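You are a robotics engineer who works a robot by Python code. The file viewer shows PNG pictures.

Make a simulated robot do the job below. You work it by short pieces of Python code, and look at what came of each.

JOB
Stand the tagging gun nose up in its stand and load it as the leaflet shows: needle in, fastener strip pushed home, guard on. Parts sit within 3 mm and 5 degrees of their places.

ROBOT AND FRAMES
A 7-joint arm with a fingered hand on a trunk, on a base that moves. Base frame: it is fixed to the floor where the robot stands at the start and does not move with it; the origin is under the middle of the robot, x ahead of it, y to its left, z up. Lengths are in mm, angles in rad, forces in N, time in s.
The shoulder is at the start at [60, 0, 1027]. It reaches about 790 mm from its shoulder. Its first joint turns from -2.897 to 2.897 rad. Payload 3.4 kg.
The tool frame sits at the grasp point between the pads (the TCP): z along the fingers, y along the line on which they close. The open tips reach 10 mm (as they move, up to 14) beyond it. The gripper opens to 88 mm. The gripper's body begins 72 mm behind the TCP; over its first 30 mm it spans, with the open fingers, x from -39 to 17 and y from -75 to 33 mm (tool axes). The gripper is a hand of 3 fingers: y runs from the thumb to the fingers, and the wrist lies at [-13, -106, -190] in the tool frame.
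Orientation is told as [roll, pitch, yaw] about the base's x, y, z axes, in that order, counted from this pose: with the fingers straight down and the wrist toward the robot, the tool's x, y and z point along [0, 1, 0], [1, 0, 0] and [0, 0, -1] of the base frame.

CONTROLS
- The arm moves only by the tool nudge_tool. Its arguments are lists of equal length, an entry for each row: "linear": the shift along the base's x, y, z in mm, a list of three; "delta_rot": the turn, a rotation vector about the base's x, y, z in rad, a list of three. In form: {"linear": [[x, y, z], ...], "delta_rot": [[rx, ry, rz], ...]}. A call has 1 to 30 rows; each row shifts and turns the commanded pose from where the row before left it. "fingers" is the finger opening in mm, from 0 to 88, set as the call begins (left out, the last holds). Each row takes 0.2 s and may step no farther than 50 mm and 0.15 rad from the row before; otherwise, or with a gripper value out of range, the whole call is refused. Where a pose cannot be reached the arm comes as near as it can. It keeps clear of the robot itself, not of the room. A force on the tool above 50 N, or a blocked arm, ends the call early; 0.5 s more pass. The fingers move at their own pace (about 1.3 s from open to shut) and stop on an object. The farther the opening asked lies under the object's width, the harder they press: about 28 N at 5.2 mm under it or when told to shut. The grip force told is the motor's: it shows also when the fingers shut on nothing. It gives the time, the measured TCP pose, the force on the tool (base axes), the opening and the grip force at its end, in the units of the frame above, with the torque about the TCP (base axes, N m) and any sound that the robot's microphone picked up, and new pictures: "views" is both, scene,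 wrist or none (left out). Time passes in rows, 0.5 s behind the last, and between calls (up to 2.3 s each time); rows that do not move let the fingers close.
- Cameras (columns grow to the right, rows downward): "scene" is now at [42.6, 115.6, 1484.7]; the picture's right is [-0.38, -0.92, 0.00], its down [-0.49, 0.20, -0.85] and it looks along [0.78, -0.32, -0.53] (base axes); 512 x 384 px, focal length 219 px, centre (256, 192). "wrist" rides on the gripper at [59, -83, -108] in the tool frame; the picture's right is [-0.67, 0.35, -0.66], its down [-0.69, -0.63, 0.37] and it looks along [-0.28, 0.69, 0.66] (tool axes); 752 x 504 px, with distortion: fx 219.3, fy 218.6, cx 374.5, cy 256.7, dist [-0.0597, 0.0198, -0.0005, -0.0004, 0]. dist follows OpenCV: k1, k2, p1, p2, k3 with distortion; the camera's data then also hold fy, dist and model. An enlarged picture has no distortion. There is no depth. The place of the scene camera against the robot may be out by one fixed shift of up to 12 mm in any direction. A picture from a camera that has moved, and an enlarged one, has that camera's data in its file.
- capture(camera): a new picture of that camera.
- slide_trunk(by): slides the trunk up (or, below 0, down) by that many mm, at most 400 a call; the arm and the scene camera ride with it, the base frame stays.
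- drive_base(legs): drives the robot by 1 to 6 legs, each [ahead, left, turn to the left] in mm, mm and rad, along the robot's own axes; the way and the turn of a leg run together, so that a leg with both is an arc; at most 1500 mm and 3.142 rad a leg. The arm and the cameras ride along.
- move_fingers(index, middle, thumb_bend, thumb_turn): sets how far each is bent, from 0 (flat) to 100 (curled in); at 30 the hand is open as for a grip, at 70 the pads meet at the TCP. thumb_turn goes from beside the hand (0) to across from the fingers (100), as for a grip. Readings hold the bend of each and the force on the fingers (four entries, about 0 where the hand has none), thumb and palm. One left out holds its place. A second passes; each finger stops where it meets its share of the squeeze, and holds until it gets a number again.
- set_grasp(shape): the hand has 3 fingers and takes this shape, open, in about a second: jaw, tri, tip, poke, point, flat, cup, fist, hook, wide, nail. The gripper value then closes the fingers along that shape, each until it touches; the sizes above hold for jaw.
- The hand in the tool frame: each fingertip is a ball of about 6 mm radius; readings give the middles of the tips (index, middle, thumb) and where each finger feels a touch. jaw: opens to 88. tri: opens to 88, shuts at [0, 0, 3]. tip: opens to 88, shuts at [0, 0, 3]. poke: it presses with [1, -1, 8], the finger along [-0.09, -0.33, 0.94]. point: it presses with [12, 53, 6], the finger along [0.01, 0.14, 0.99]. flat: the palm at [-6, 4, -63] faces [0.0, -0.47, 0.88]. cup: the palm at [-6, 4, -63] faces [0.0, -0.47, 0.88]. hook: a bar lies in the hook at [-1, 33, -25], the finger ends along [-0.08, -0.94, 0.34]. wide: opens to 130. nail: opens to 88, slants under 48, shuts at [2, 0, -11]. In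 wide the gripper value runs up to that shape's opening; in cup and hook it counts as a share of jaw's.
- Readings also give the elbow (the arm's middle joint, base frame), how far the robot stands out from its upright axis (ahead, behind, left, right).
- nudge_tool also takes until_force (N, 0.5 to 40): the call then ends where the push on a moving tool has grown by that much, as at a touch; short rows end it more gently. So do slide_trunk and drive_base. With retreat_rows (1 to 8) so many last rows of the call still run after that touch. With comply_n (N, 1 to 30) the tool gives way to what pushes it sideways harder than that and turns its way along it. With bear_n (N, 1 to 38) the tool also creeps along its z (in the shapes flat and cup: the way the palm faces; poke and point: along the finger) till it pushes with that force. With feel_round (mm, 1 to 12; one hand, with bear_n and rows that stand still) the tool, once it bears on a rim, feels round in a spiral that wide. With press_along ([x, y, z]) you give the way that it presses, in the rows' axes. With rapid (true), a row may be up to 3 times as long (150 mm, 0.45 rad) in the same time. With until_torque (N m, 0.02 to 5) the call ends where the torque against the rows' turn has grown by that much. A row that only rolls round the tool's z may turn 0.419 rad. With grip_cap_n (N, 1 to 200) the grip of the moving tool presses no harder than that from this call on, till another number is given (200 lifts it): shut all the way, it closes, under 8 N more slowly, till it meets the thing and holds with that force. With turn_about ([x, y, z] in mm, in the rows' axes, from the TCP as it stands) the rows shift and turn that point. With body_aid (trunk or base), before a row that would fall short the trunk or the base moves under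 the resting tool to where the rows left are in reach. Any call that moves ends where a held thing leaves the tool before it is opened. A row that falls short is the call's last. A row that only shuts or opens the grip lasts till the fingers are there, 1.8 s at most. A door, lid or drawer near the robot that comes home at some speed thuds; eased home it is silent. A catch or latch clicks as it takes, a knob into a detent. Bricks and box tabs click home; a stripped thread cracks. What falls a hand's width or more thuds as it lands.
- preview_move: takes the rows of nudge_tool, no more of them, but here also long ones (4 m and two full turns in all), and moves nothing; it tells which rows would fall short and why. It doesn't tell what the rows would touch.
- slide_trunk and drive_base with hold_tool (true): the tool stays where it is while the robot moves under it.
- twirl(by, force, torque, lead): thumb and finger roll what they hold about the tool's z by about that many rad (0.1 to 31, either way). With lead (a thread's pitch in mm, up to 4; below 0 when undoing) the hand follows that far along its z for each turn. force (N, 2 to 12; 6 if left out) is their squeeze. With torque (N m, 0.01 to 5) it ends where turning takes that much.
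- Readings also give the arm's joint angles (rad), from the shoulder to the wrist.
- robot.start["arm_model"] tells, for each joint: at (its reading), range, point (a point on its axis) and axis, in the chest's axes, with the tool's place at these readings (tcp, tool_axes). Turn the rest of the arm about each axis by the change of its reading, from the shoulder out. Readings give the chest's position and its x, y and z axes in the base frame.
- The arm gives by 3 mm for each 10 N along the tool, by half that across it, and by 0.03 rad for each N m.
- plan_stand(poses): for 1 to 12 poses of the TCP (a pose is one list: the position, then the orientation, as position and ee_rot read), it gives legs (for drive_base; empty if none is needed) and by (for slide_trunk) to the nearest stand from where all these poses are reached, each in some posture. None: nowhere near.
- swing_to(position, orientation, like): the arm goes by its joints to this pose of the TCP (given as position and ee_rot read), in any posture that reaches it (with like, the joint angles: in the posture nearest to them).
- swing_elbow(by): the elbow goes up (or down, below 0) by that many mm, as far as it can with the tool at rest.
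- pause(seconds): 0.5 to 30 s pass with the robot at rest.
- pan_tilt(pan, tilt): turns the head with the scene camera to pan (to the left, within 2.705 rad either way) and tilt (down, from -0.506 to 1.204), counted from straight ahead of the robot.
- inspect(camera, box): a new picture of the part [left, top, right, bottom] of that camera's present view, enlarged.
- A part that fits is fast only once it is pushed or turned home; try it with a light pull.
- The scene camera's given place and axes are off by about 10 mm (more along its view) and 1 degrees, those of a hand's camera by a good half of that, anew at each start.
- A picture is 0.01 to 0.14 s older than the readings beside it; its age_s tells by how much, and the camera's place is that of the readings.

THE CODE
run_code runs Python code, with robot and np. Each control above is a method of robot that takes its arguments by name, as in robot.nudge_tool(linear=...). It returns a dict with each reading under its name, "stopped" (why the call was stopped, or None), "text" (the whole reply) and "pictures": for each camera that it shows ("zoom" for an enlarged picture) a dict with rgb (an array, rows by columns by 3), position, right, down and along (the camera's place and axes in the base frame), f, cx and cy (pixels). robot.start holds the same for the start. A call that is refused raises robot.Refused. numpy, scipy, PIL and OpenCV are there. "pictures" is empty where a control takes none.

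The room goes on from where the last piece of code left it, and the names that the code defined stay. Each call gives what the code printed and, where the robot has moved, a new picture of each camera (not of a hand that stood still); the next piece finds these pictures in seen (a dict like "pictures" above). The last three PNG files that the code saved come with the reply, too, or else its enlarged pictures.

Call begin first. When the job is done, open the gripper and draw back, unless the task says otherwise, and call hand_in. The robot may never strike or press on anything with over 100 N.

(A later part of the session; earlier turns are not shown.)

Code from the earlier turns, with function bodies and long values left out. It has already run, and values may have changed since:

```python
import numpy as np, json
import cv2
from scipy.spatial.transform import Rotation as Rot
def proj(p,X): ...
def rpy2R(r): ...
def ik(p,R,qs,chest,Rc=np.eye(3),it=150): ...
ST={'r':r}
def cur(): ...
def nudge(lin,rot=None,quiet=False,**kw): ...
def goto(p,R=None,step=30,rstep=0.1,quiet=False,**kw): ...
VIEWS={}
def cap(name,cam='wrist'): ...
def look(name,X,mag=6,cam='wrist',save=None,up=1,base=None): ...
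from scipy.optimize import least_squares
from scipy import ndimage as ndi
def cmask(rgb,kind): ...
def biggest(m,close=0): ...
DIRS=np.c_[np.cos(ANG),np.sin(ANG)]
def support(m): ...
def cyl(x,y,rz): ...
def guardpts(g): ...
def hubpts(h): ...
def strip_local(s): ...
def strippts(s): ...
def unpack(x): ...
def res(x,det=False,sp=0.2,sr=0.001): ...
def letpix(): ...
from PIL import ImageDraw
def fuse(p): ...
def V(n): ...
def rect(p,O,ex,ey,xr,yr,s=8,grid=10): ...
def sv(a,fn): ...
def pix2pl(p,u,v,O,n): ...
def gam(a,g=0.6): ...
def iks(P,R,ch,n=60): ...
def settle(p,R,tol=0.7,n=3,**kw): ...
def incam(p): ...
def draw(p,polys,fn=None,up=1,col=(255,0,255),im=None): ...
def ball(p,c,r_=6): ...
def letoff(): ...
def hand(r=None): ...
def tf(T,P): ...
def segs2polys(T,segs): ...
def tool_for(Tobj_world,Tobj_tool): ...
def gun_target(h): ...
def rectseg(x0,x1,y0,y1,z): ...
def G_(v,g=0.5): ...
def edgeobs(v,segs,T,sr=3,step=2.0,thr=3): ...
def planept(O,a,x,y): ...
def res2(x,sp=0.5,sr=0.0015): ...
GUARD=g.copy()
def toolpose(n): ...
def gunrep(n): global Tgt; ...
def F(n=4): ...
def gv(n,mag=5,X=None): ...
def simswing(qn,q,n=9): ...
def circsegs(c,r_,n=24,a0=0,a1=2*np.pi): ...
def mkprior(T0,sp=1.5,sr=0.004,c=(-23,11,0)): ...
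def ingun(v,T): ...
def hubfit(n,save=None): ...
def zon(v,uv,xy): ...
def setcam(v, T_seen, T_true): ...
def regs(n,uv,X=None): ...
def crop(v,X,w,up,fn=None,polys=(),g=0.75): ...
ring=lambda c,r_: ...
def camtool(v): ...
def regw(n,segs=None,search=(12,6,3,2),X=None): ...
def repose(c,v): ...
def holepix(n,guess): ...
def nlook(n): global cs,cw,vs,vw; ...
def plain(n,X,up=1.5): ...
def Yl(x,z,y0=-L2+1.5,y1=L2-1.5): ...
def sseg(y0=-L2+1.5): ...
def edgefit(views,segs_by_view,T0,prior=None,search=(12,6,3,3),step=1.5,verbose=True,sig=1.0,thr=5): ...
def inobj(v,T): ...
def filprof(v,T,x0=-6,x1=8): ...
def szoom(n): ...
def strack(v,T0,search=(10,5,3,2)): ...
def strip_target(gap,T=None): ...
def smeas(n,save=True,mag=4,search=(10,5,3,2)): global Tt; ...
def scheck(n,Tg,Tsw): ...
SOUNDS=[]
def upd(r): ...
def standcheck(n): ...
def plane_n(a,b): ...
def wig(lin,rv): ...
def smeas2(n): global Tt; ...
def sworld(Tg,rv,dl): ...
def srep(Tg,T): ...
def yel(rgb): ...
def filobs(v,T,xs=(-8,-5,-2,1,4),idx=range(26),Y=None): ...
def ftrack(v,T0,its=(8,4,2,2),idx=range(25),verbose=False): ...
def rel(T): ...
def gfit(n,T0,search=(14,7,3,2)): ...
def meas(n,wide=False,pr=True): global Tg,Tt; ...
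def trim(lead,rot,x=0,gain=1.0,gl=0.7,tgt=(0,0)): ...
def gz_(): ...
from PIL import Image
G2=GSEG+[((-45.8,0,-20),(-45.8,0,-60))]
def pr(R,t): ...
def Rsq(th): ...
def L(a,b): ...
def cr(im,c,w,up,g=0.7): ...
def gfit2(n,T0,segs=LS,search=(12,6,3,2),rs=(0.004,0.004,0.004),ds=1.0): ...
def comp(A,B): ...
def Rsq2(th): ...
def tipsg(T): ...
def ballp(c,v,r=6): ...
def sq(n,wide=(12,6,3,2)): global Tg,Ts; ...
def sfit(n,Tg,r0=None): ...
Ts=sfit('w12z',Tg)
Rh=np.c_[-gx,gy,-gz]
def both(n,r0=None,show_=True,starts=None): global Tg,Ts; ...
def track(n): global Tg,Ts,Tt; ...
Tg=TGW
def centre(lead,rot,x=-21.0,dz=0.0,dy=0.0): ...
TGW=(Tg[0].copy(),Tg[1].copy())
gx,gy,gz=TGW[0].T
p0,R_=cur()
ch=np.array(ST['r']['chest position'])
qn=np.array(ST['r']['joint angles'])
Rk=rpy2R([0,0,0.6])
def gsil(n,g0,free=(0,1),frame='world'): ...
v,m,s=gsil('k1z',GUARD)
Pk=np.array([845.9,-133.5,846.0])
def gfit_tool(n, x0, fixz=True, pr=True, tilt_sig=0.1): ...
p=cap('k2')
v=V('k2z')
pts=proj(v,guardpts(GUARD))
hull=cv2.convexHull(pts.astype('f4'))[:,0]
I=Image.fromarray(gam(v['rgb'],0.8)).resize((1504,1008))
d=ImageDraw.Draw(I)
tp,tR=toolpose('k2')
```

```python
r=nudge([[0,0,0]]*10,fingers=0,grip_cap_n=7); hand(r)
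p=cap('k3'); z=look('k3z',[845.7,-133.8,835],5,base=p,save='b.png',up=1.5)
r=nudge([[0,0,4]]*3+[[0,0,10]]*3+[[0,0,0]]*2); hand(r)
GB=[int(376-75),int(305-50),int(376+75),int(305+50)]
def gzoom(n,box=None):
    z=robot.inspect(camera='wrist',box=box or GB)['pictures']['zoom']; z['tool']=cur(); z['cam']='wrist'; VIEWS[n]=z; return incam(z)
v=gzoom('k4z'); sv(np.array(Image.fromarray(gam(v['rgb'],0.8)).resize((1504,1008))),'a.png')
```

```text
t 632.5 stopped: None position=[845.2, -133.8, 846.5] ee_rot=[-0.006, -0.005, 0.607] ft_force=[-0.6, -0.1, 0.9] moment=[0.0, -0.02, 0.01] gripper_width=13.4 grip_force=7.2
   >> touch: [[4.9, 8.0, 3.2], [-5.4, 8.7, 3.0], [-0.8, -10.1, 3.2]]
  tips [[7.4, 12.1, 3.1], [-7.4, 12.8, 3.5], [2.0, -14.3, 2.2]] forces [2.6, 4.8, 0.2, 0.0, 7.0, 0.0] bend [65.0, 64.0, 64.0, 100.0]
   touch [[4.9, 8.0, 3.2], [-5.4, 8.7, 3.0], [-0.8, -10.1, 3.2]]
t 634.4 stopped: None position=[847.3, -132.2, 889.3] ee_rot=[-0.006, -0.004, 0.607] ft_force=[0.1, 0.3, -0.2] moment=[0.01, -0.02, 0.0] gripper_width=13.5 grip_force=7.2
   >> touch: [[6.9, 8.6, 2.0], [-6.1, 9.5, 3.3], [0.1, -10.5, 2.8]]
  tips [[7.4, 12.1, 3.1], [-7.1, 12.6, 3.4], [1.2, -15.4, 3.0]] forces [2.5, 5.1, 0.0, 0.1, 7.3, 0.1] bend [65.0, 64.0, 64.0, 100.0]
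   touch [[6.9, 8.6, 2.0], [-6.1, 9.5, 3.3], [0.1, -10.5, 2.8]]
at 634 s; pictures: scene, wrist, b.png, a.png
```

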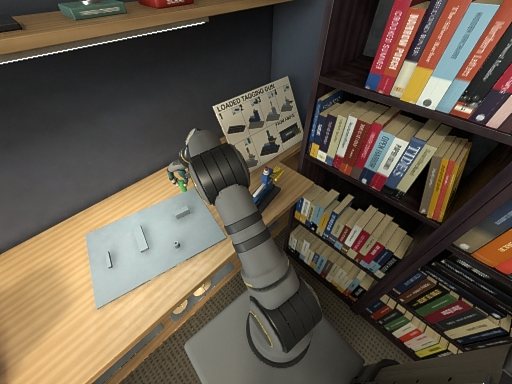

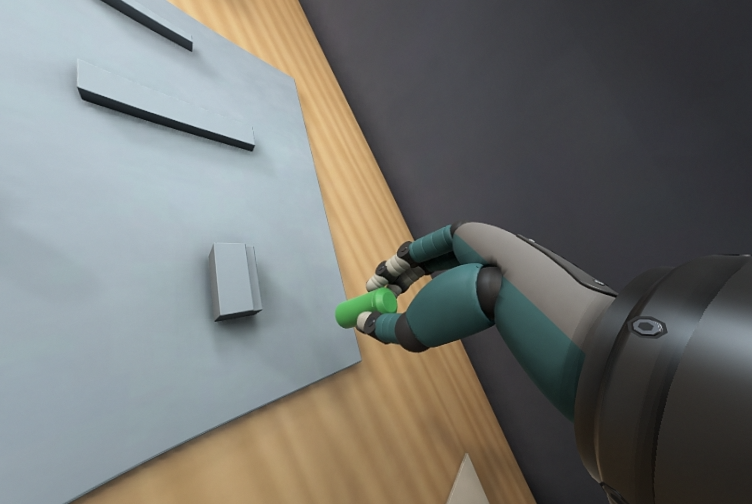

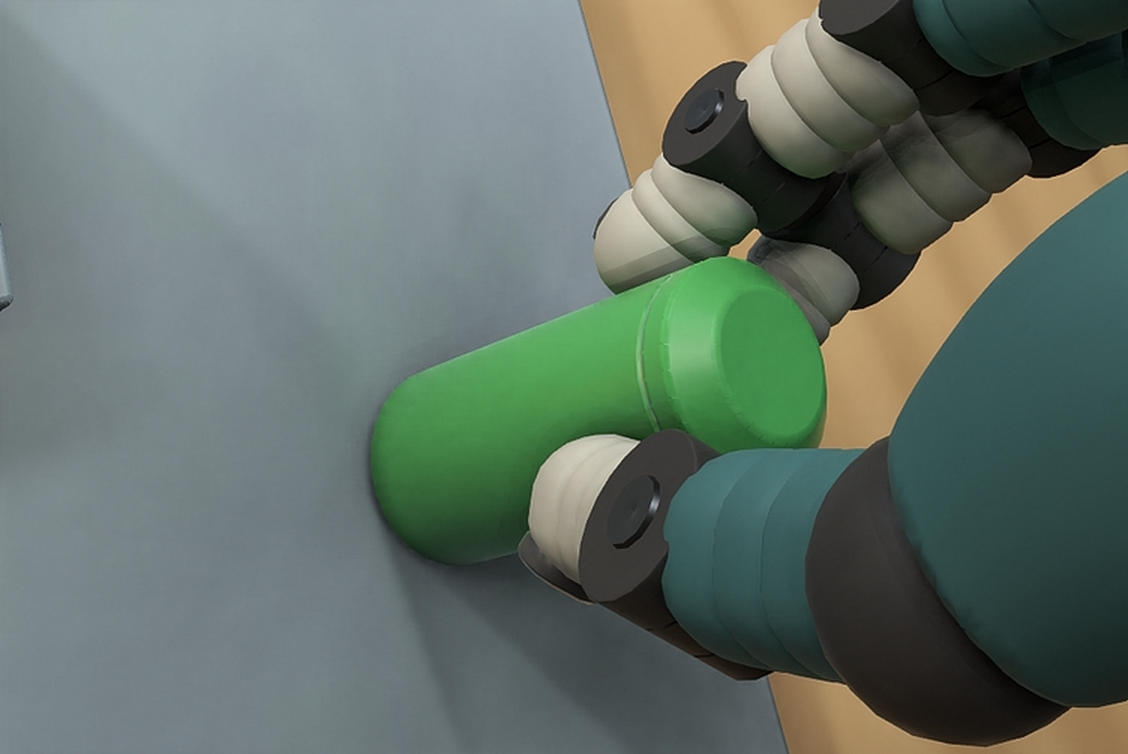

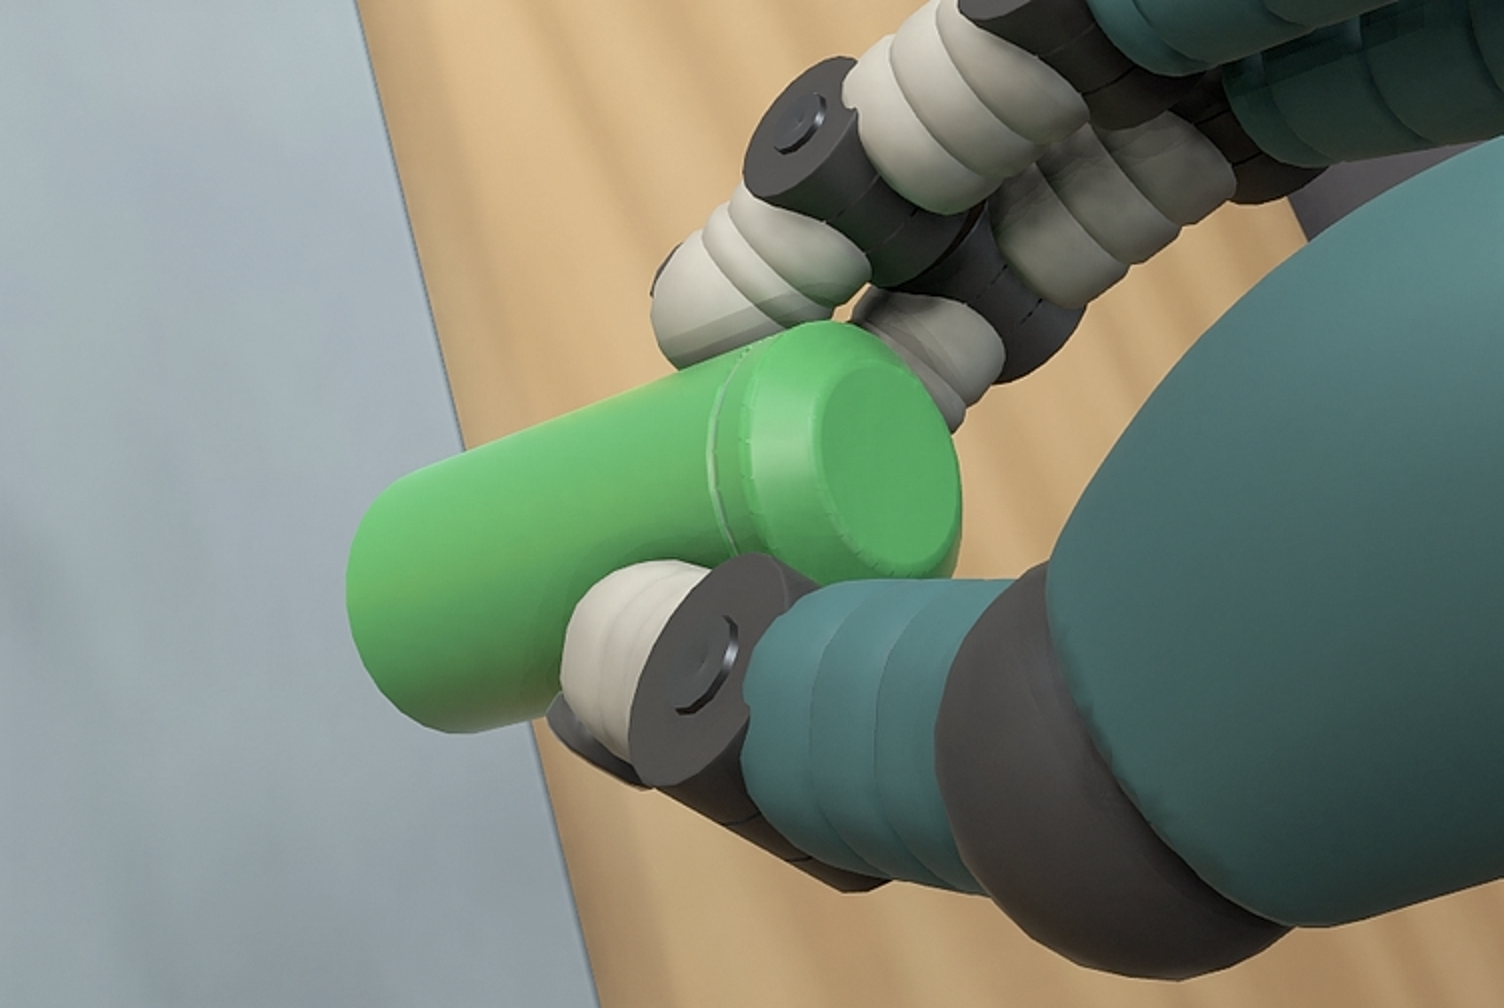

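```python
r=nudge([[0,0,0]]*4,fingers=0,grip_cap_n=12); hand(r)
Lg=GUARD[3]-GUARD[2]
def gmodel(x,sh): 
    P=cyl(0,0,[(sh[0],0),(sh[0],-(sh[1]-sh[2])),(sh[3],-sh[1])])
    return P@Rot.from_rotvec([x[3],x[4],0]).as_matrix().T+x[:3]
def contour(m):
    c=max(cv2.findContours(m.astype('u1'),cv2.RETR_EXTERNAL,cv2.CHAIN_APPROX_NONE)[0],key=len)[:,0]+0.5; return c
def gres(v,C,x,sh):
    h=cv2.convexHull(proj(v,gmodel(x,sh)).astype('f4')).astype('f4')
    return np.array([cv2.pointPolygonTest(h,(float(a),float(b)),True) for a,b in C])-0.5
def gcont(v):
    m=biggest(cmask(v['rgb'],'green'),2); C=contour(m)
    h=cv2.convexHull(C.astype('f4')); d=np.array([cv2.pointPolygonTest(h,(float(a),float(b)),True) for a,b in C])
    return C[d<1.2][::3]
# shape from the standing picture
v=incam(VIEWS['k2z']); C=gcont(v); tp,tR=toolpose('k2'); dn=tR.T@[0,0,-1.]; t0=[-dn[1],dn[0]]; z0=((np.array([*GUARD[:2],GUARD[2]])-tp)@tR)[2]
s=least_squares(lambda a:np.r_[gres(v,C,np.r_[a[0],a[1],z0,t0],a[2:]),(a[2]-10.4)*5],[0,0,10.4,Lg,3,7],diff_step=None,x_scale=1,jac='3-point',loss='soft_l1',method='trf',max_nfev=60) if False else None
def lsq(f,x0,h,it=12):
    x=np.array(x0,float); h=np.array(h,float)
    for k in range(it):
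        e=f(x); w=1/np.sqrt(1+(e/1.0)**2)**0.5
        J=np.array([(f(x+np.eye(len(x))[i]*h[i])-f(x-np.eye(len(x))[i]*h[i]))/2 for i in range(len(x))]).T
        d=np.linalg.lstsq(np.r_[J*w[:,None],np.eye(len(x))*0.02],np.r_[-e*w,np.zeros(len(x))],rcond=None)[0]; x=x+d*h
    return x,np.median(np.abs(f(x)))
a,e=lsq(lambda a:np.r_[gres(v,C,np.r_[a[0],a[1],z0,t0],a[2:]),(a[2]-10.4)*20],[0,0,10.4,Lg,3,7],[0.1]*6); print(a,e,t0,z0); SH=a[2:]; XG0=np.r_[a[0],a[1],z0,t0]
def gin(n,x0,save='b.png'):
    v=gzoom(n) if n not in VIEWS else incam(VIEWS[n]); C=gcont(v)
    x,e=lsq(lambda x:np.r_[gres(v,C,x,SH),(x[:3]+np.array([-x[4],x[3],0])*35-x0[:3]-np.array([-x0[4],x0[3],0])*35)*np.array([3,3,1]),(x[3:]-x0[3:])*50],x0,[0.1,0.1,0.1,0.003,0.003])
    print(' guard in tool',x[:3],np.degrees(x[3:]),'res %.2f'%e)
    h=cv2.convexHull(proj(v,gmodel(x,SH)).astype('f4'))[:,0]
    I=Image.fromarray(gam(v['rgb'],0.8)).resize((1504,1008)); d=ImageDraw.Draw(I); d.line([tuple(a*2) for a in np.vstack([h,h[:1]])],fill=(255,0,255)); I.save(save)
    return x
XG=gin('k4z',XG0); XG=gin('k5z',XG0)
NOSE=tf(TGW,[-32.05,10.95,16.3]); print(NOSE)
goto([800,-150,1000],Rk,step=20,quiet=True); goto([690,-250,1035],Rk,step=25,quiet=True)
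goto([NOSE[0],NOSE[1],1035],Rk,step=20); hand()
```

```text
t 635.3 stopped: None position=[847.3, -132.2, 889.1] ee_rot=[-0.006, -0.004, 0.607] ft_force=[0.1, 0.7, -0.3] moment=[0.02, 0.01, -0.01] gripper_width=11.4 grip_force=12.2
   >> touch: [[5.9, 7.7, 2.8], [-6.4, 8.6, 3.6], [1.7, -9.6, 2.7]]
  tips [[7.4, 12.1, 3.1], [-7.1, 12.6, 3.4], [1.6, -13.5, 3.1]] forces [4.5, 7.4, 0.1, 0.0, 11.5, 0.0] bend [65.0, 65.0, 65.0, 100.0]
   touch [[5.9, 7.7, 2.8], [-6.4, 8.6, 3.6], [1.7, -9.6, 2.7]]
[-0.212 -0.226 10.45  46.371  1.124  9.202] 0.26992836954034244 [np.float64(0.003939459229686364), np.float64(0.005350369460603271)] 38.4826732462878
 guard in tool [ 0.706 -0.755 38.073] [1.021 1.258] res 0.34
 guard in tool [ 0.848 -0.582 37.595] [ 1.102 -0.124] res 0.41
[ 664.468 -380.555  931.953]
t 641.1 stopped: None position=[662.9, -381.8, 1037.2] ee_rot=[0.002, -0.003, 0.597] ft_force=[0.5, 0.0, 0.0] moment=[0.0, 0.02, 0.02] gripper_width=12.9 grip_force=12.1 joint angles=[0.583, 0.515, -0.469, 1.25, 0.878, 1.492, -1.702] elbow=[415.3, -184.5, 1237.3]
   >> touch: [[3.8, 8.2, 2.5], [-8.4, 8.2, 3.2], [-1.0, -10.2, 2.9]]
  tips [[7.6, 11.5, 2.9], [-8.4, 11.6, 3.6], [0.3, -14.1, 2.8]] forces [3.3, 8.9, 0.0, 0.0, 11.6, 0.0] bend [66.0, 65.0, 64.0, 100.0]
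   touch [[3.8, 8.2, 2.5], [-8.4, 8.2, 3.2], [-1.0, -10.2, 2.9]]
at 641 s; pictures: scene, wrist, b.png
```

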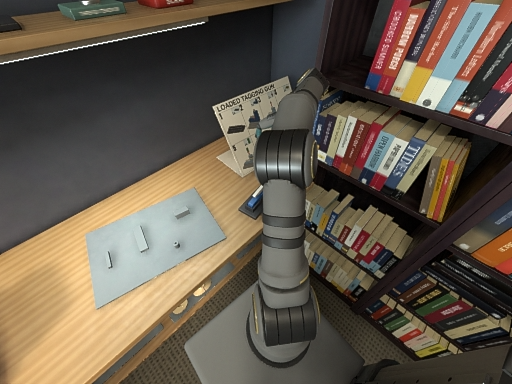

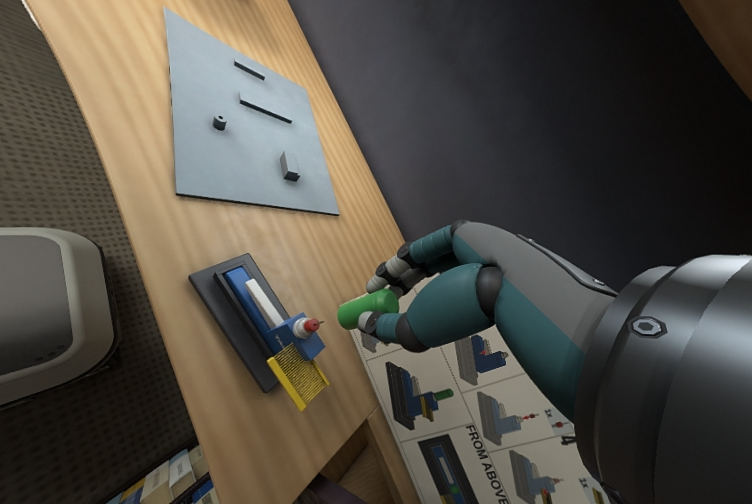

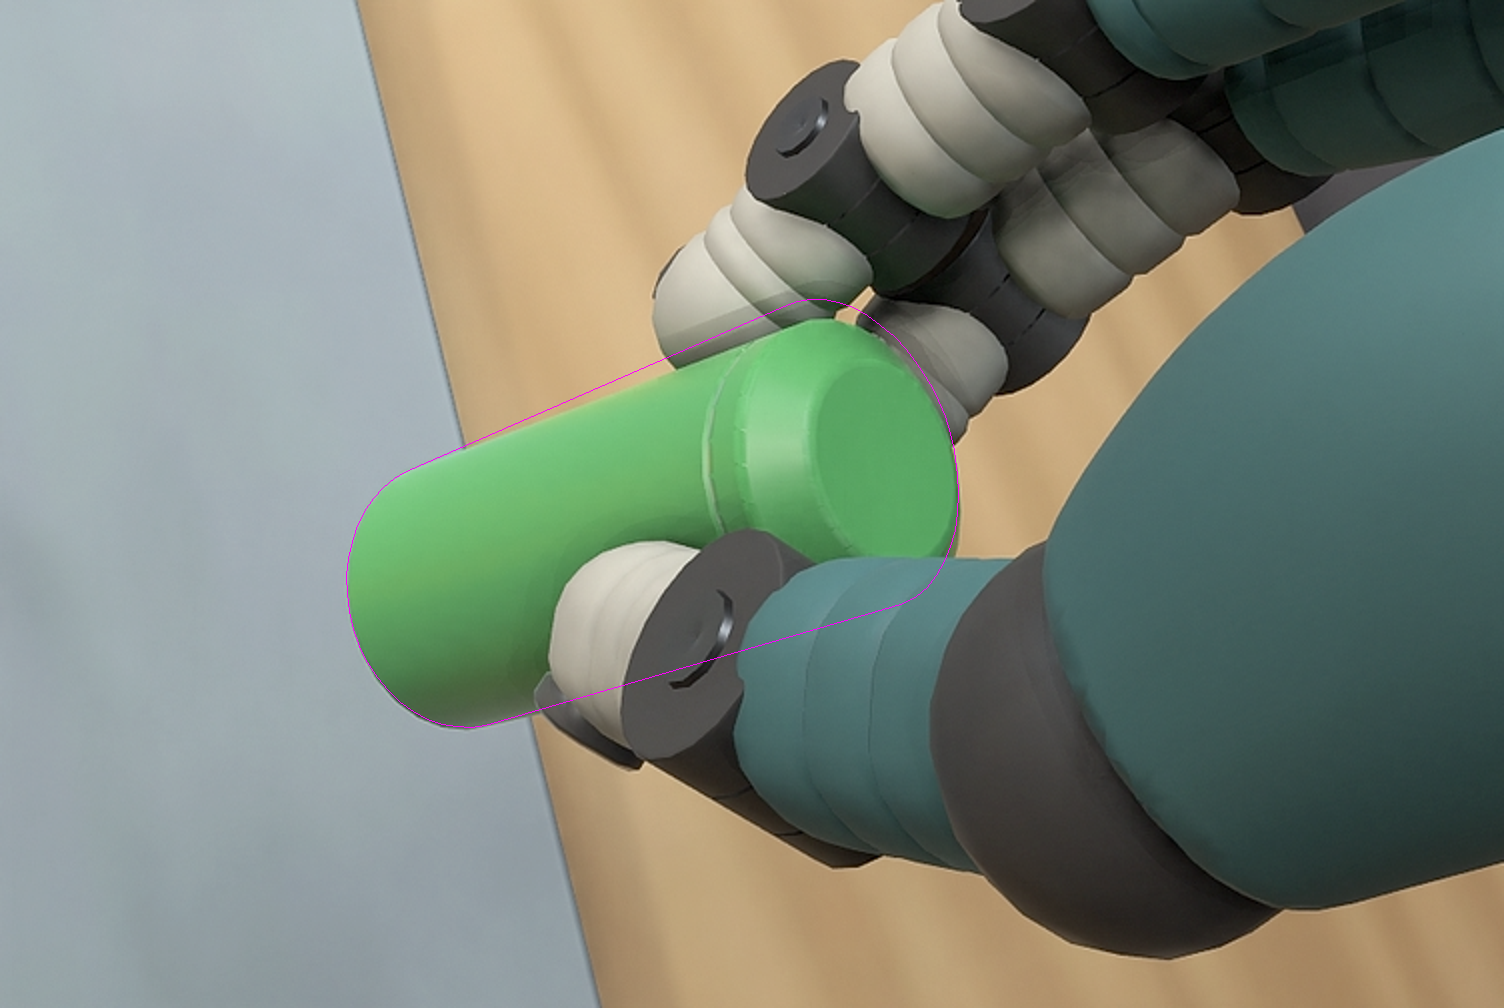

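```python
def gin(v,x0,fn=None,pw=(3,3,2,60)):
    f=v['rgb'].astype(float); m=((f[...,1]-np.maximum(f[...,0],f[...,2]))/(f.sum(2)+1)>0.075)
    m=biggest(ndi.binary_opening(m,iterations=3),1); C0=contour(m)[::2]; x=np.array(x0,float)
    for thr in (9,5,2.5):
        C=C0[np.abs(gres(v,C0,x,SH))<thr]
        gp=lambda x:x[:3]+np.array([-x[4],x[3],0])*35
        x,e=lsq(lambda x:np.r_[gres(v,C,x,SH),(gp(x)-gp(x0))*np.array(pw[:3]),(x[3:]-x0[3:])*pw[3]],x,[0.1,0.1,0.1,0.003,0.003],it=5)
    print(' guard in tool',x[:3],np.degrees(x[3:]),'res %.2f'%e,len(C))
    return x
def hullp(v,P):
    uv=proj(v,P).astype('f4'); i=cv2.convexHull(uv,returnPoints=False)[:,0]; return P[np.r_[i,i[:1]]]
for n in ('k3z','k4z','k5z'): XG=gin(incam(VIEWS[n]),XG0)
G3=[s for s in G2 if s!=((-25,0,-14.35),(-1,0,-14.35))]+[((-25,0,-14.35),(-1,0,-14.35))]
def gs(n,mag=4,ctr=None):
    global XG,Tg
    p=cap(n); p0,R_=cur(); c=(tf(TGW,[-25,8,0])+p0+R_@[0,0,15])/2 if ctr is None else ctr
    z=look(n+'z',c,mag,base=p); v=V(n+'z'); vt=incam(z)
    XG=gin(vt,XG)
    Tg=gfit2(n+'z',Tg,segs=G2,search=(14,7,3,2),rs=(0.01,0.01,0.01),ds=0.5)
    tp,tR=toolpose(n); Rg=tR@Rot.from_rotvec([XG[3],XG[4],0]).as_matrix()
    mouth=(tR@XG[:3]+tp-Tg[1])@Tg[0]-[-32.05,10.95,7.3]; ax=Tg[0].T@(-Rg[:,2])
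    print(' mouth over the shoulder',mouth,'lean deg',np.degrees(ax[:2]),'| gun',(tf(Tg,[-20,7,-5])-tf(TGW,[-20,7,-5]))@TGW[0],np.degrees(Rot.from_matrix(TGW[0].T@Tg[0]).as_rotvec()))
    Pw=gmodel(XG,SH)@tR.T+tp
    draw(G_(v,0.7),segs2polys(Tg,G2)+[hullp(v,Pw),tf(Tg,cyl(-32.05,10.95,[(7.8,16.3)])),tf(Tg,cyl(-32.05,10.95,[(10.25,7.3)]))],'a.png',up=2)
    return mouth,ax
Tg=TGW; mouth,ax=gs('m1',3.5)
```

```text
guard in tool [ 0.119 -0.074 39.101] [1.983 1.571] res 0.44 258
 guard in tool [ 0.537 -0.581 38.523] [1.329 1.634] res 0.41 250
 guard in tool [ 0.45  -0.022 38.746] [0.601 1.367] res 0.39 245
 guard in tool [-1.832 -0.096 38.45 ] [1.014 0.515] res 0.46 159
edgefit n 171 median 0.22
 mouth over the shoulder [ 3.113 -1.405 76.061] lean deg [0.586 0.283] | gun [-0.195 -0.133 -0.058] [-0.067 -0.369 -0.122]
at 641 s; pictures: a.png
```

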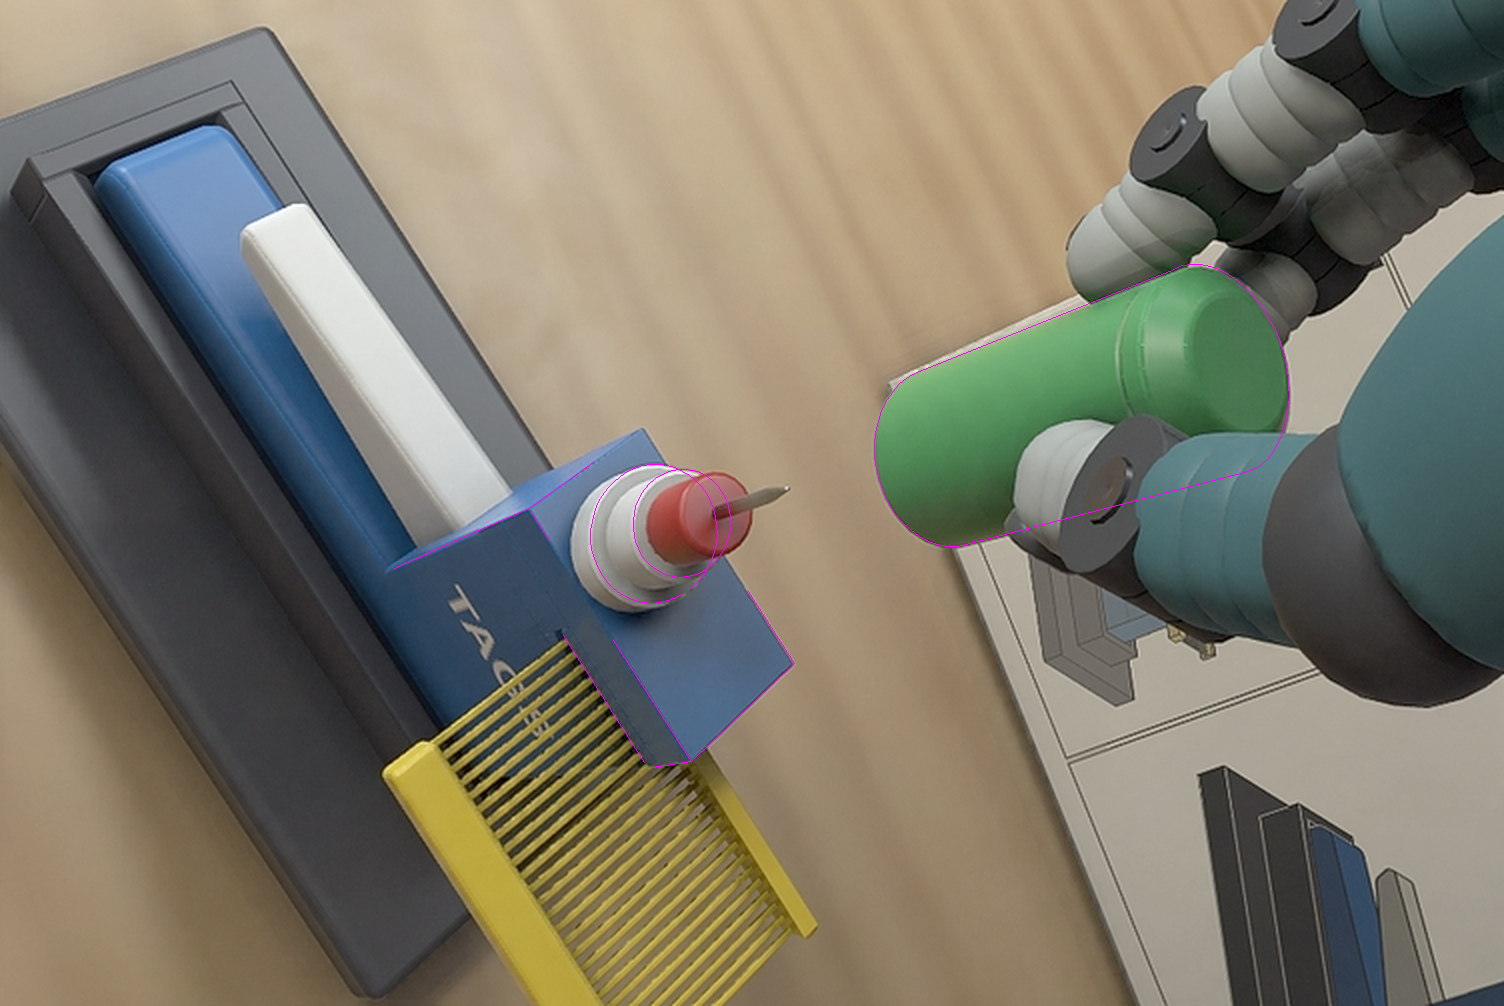

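```python
def gmove(mouth,ax,h,step=5,gain=1.0,rotg=0.7,**kw):
    p0,R_=cur(); piv=R_@XG[:3]
    d=Tg[0]@np.array([-mouth[0]*gain,-mouth[1]*gain,h-mouth[2]]); rv=Tg[0]@np.cross(ax,[0,0,1.])*rotg
    k=int(max(2,np.ceil(np.linalg.norm(d)/step)))
    return nudge([d/k]*k+[[0,0,0]]*2,[rv/k]*k+[[0,0,0]]*2,turn_about=[float(a) for a in piv],quiet=True,**kw)
r=gmove(mouth,ax,46,until_force=2); hand(r); mouth,ax=gs('m2')
r=gmove(mouth,ax,25,until_force=2,step=3); hand(r); mouth,ax=gs('m3',4.5)
```

```text
tips [[7.6, 11.5, 2.9], [-8.4, 11.6, 3.6], [0.3, -14.1, 2.8]] forces [3.3, 8.9, 0.1, 0.0, 11.6, 0.0] bend [66.0, 65.0, 64.0, 100.0]
   touch [[3.8, 7.6, 3.0], [-8.0, 9.1, 2.3], [-1.0, -10.6, 2.7]]
 guard in tool [-1.925 -0.178 38.515] [1.264 0.549] res 0.43 179
edgefit n 171 median 0.26
 mouth over the shoulder [ 0.847  0.339 45.292] lean deg [0.107 0.492] | gun [-0.089 -0.501 -0.423] [-0.139 -0.676 -0.176]
  tips [[7.6, 11.5, 2.9], [-8.4, 11.6, 3.6], [0.3, -14.1, 2.8]] forces [3.5, 8.8, 0.0, 0.0, 11.6, 0.1] bend [66.0, 65.0, 64.0, 100.0]
   touch [[4.2, 8.2, 3.3], [-7.6, 8.9, 3.0], [-1.1, -10.7, 3.4]]
 guard in tool [-2.    -0.098 38.594] [1.243 0.657] res 0.44 196
edgefit n 171 median 0.23
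 mouth over the shoulder [-1.128 -0.627 25.837] lean deg [0.488 0.13 ] | gun [-0.081 -0.155 -0.385] [-0.077 -0.68  -0.318]
at 645 s; pictures: scene, wrist, a.png
```

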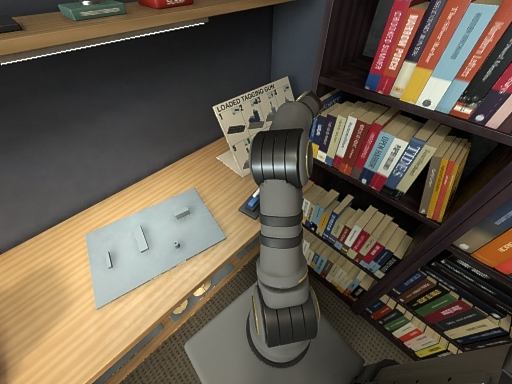

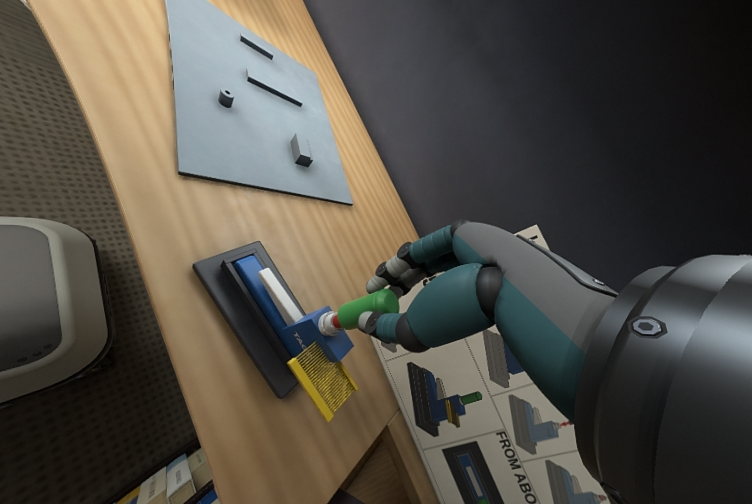

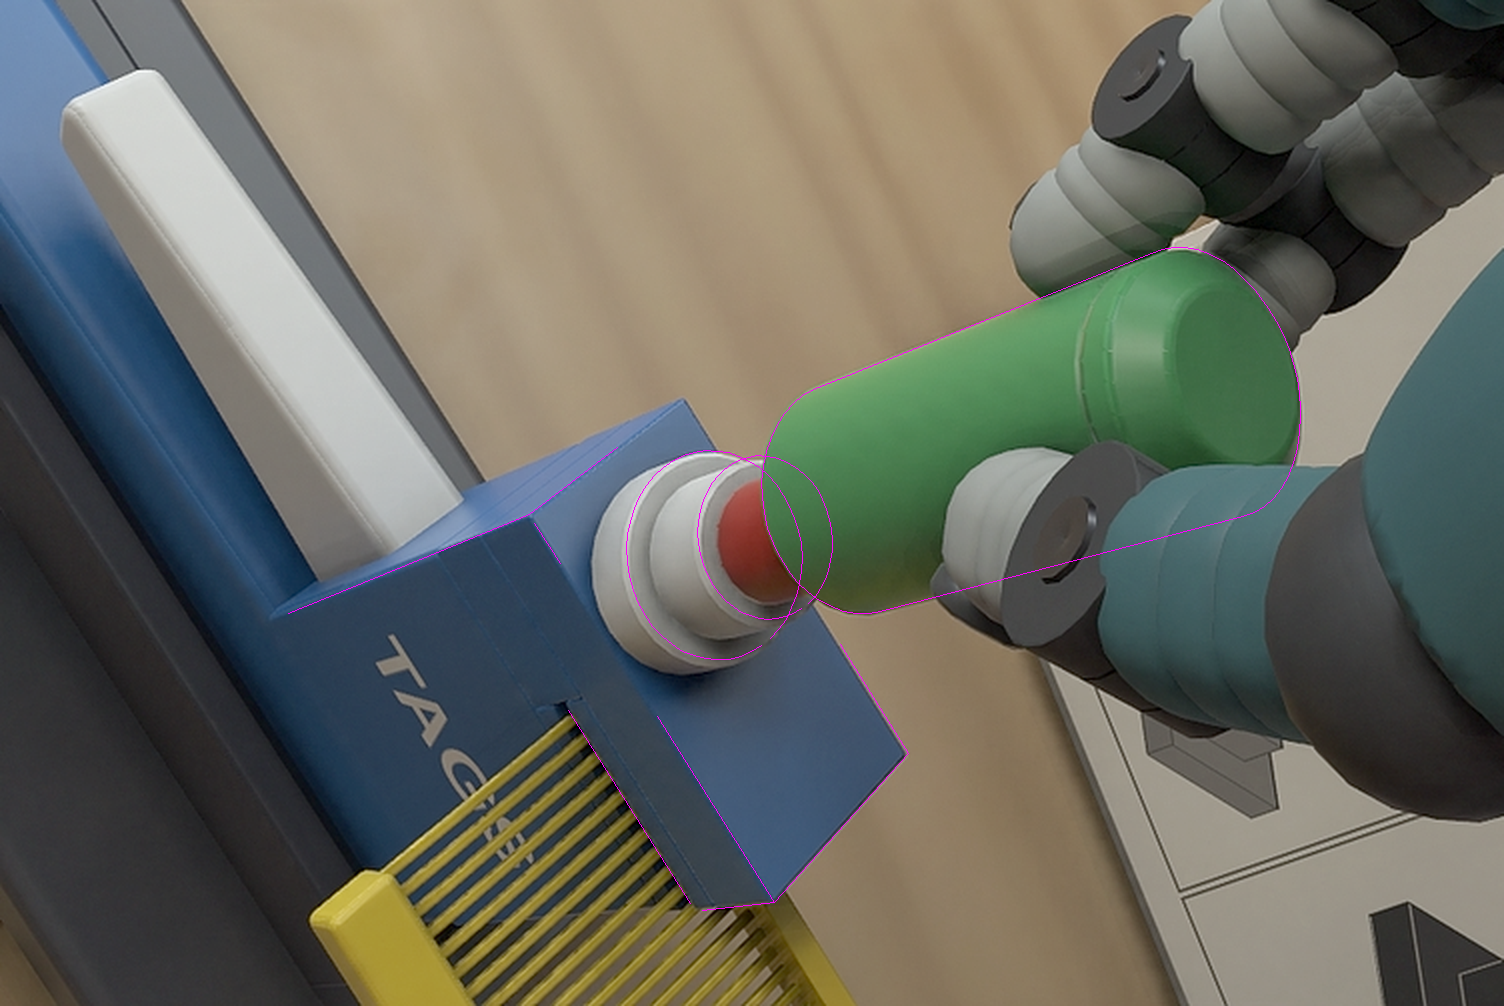

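```python
r=gmove(mouth,ax,12,until_force=1.5,step=2,gain=0.8,rotg=0.3); hand(r); mouth,ax=gs('m4',4.5)
if np.hypot(*mouth[:2])>0.8:
    r=gmove(mouth,ax,11,until_force=1.5,step=2,gain=0.8,rotg=0); mouth,ax=gs('m5',4.5)
```

```text
tips [[6.6, 10.7, 3.3], [-8.4, 11.6, 3.6], [0.3, -14.1, 2.8]] forces [3.5, 8.3, 0.0, 0.0, 11.2, 0.0] bend [66.0, 65.0, 64.0, 100.0]
   touch [[4.3, 9.0, 3.0], [-7.7, 8.3, 2.8], [-0.4, -9.9, 2.8]]
 guard in tool [-2.064  0.111 39.076] [1.478 1.174] res 0.49 222
edgefit n 171 median 0.27
 mouth over the shoulder [-0.323  0.401 11.128] lean deg [0.936 0.657] | gun [ 0.152 -0.316 -0.111] [ 0.013 -0.74  -0.511]
at 647 s; pictures: scene, wrist, a.png
```

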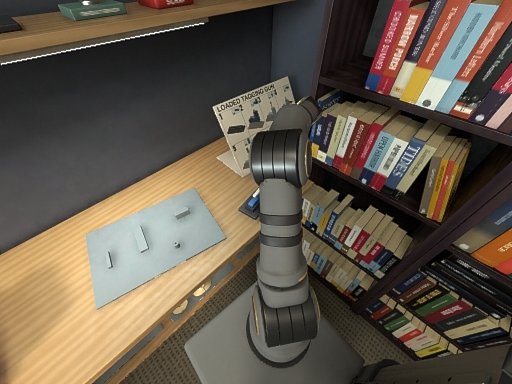

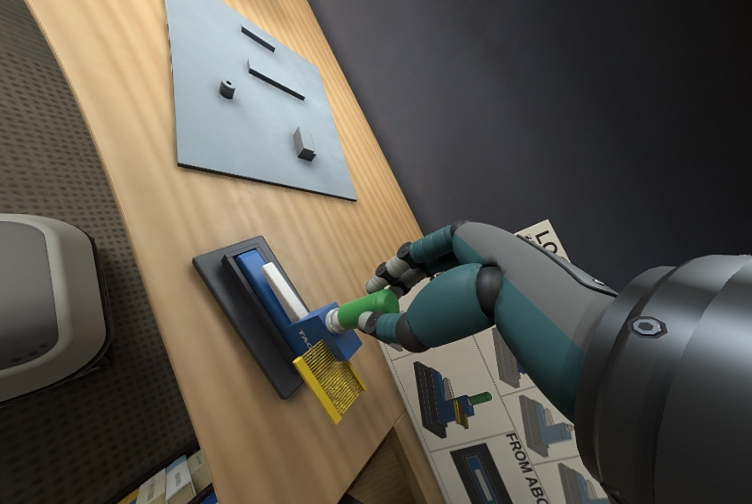

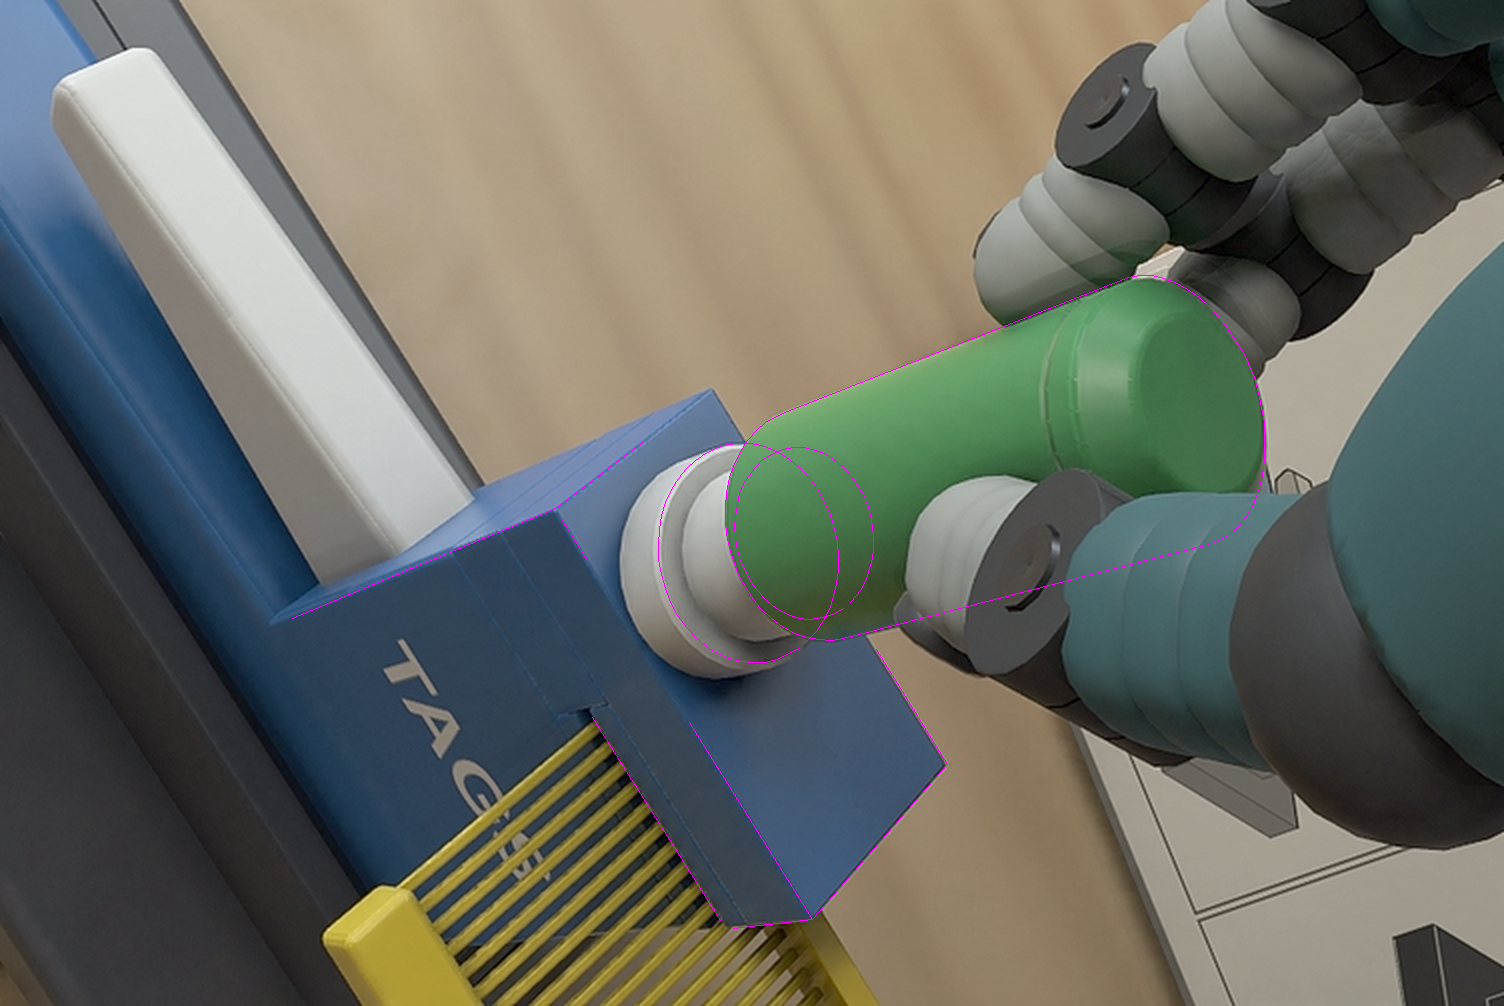

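```python
r=nudge([[0,0,-1.0]]*13,until_force=2.0); print(r['text']); F(); mouth,ax=gs('m6',4.5)
```

```text
t 649.1 stopped: stopped in row 7: the force on the tool changed by as much as was asked; the commanded pose now lies on the row's line, as far along as the tool got position=[664.2, -378.2, 968.9] ee_rot=[-0.008, -0.007, 0.596] ft_force=[-0.5, 0.6, -0.7] moment=[0.01, 0.01, 0.02] gripper_width=13.3 grip_force=12.3
   >> touch: [[4.1, 7.7, 2.4], [-8.3, 8.5, 3.9], [-0.9, -10.5, 2.2]]
time: 649.1
position: [664.2, -378.2, 968.9]
ee_rot: [-0.008, -0.007, 0.596]
ft_force: [-0.5, 0.6, -0.7]
moment: [0.01, 0.01, 0.02]
gripper_width: 13.3
grip_force: 12.3
shape: tri
bend: [67.0, 65.0, 63.0, 100.0]
finger forces: [3.5, 8.8, 0.1, 0.0, 11.5, 0.1]
fingertips: [[6.6, 10.7, 3.3], [-8.4, 11.6, 3.6], [0.3, -14.1, 2.8]]
touch: [[4.1, 7.7, 2.4], [-8.3, 8.5, 3.9], [-0.9, -10.5, 2.2]]
joint angles: [0.545, 0.55, -0.489, 1.435, 0.934, 1.342, -1.859]
elbow: [427.1, -187.7, 1236.9]
joints allow a turn about the tool's z of: [3.665, -1.047]
trunk travel left (down, up): [-500.0, 90.0]
robot x, y, heading: [235.4, -90.3, 0.001]
stands out: [474.0, 276.0, 261.0, 409.0]
chest position: [235.6, -90.6, 1025.8]
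chest axes: [[1.0, 0.0, 0.0003], [0.0, 1.0, 0.0], [-0.0003, 0.0, 1.0]]
head pan, tilt: [-0.7, 0.85]
stopped in row 7: the force on the tool changed by as much as was asked; the commanded pose now lies on the row's line, as far along as the tool got
  F stand frame [-0.045  0.064 -0.03 ] M [-0.029  0.008  0.   ] pos [664.7, -378.2, 968.4]
 guard in tool [-2.507  0.271 39.365] [1.451 0.941] res 0.45 219
edgefit n 171 median 0.28
 mouth over the shoulder [0.485 1.496 6.225] lean deg [0.756 0.551] | gun [ 0.532  0.56  -0.087] [ 0.055 -0.722 -0.314]
at 650 s; pictures: scene, wrist, a.png
```

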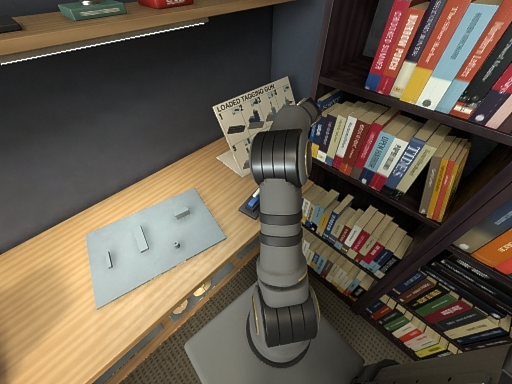

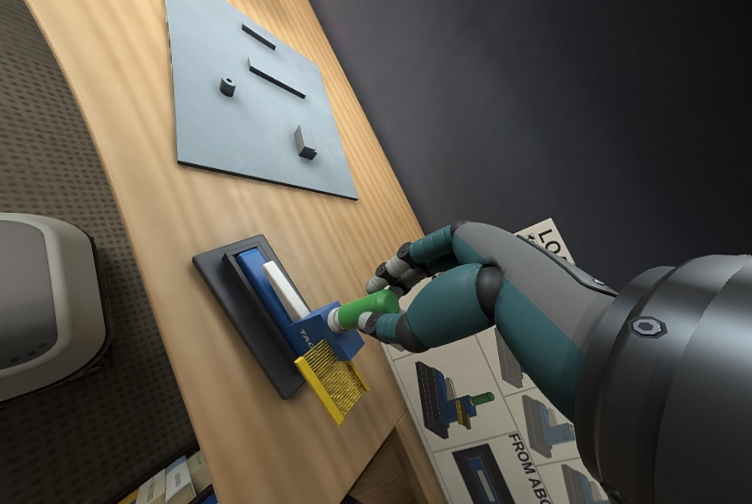

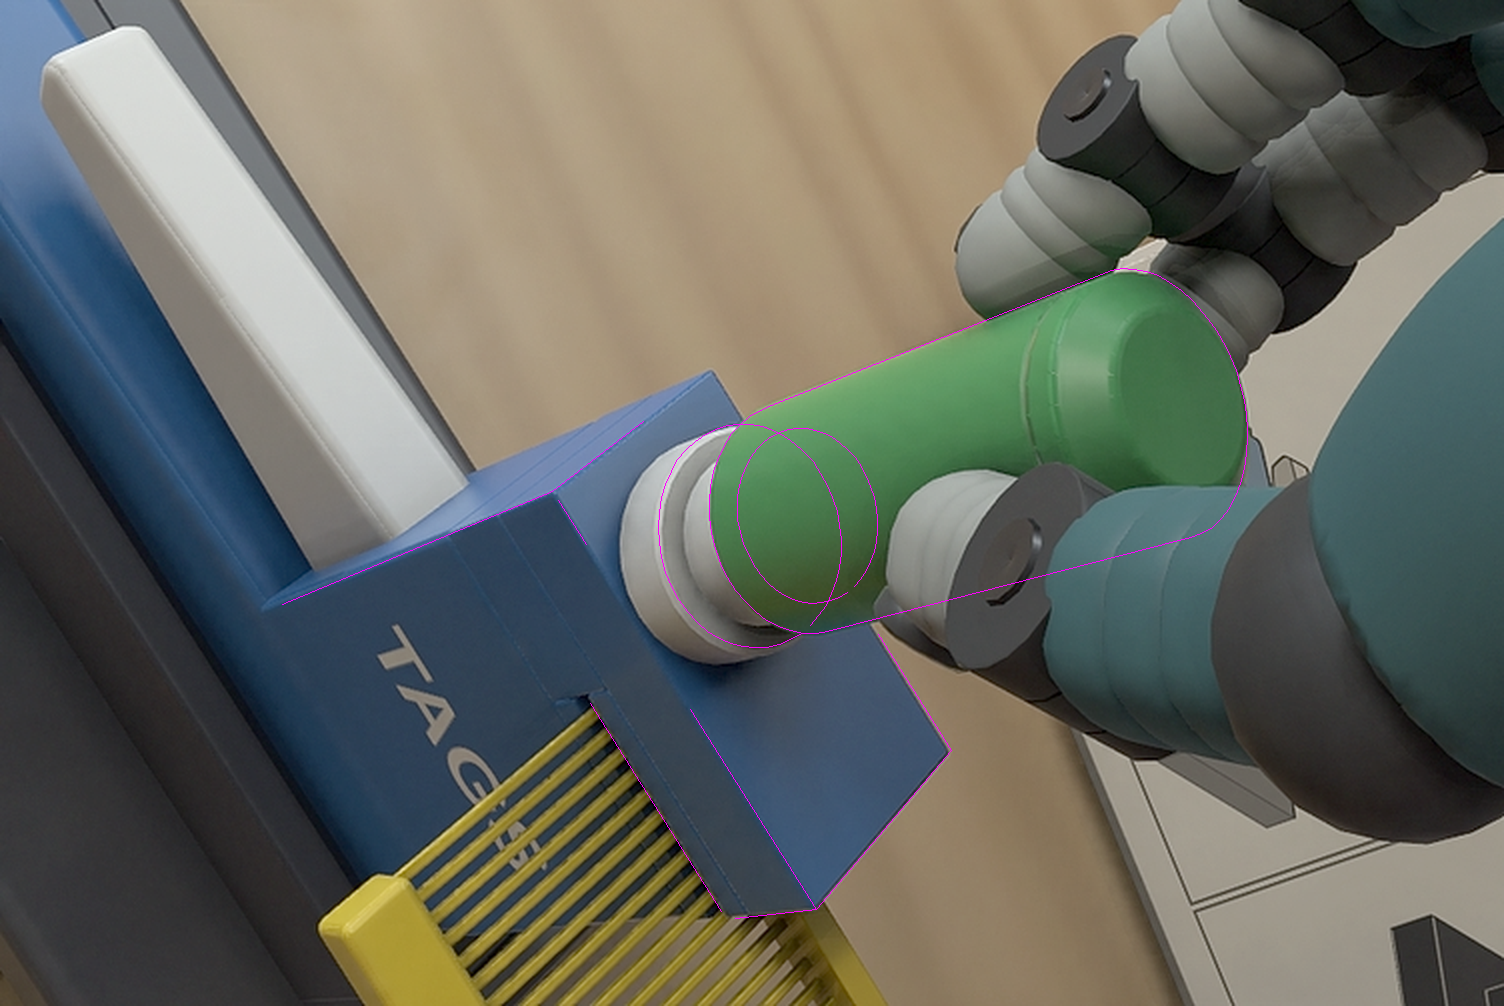

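```python
r=nudge([-gy*0.4-gx*0.15+[0,0,-0.8]]*2+[[0,0,-0.8]]*9,until_force=3.0); F(); mouth,ax=gs('m7',4.5); print(SOUNDS)
```

```text
t 652.6 stopped: None position=[662.9, -379.0, 960.0] ee_rot=[-0.006, -0.007, 0.596] ft_force=[-0.3, -0.6, -0.5] moment=[0.0, 0.0, -0.01] gripper_width=13.3 grip_force=12.7
   >> touch: [[4.0, 8.4, 2.6], [-8.1, 7.8, 2.7], [-0.8, -10.0, 2.9]]
  F stand frame [-0.039  0.362 -0.27 ] M [ 0.019 -0.005  0.03 ] pos [662.9, -379.2, 960.2]
 guard in tool [-2.555  0.418 39.482] [1.397 1.04 ] res 0.48 223
edgefit n 171 median 0.27
 mouth over the shoulder [ 0.821  0.599 -1.51 ] lean deg [0.872 0.774] | gun [ 0.486  0.109 -0.299] [ 0.303 -0.72  -0.514]
[]
at 653 s; pictures: scene, wrist, a.png
```

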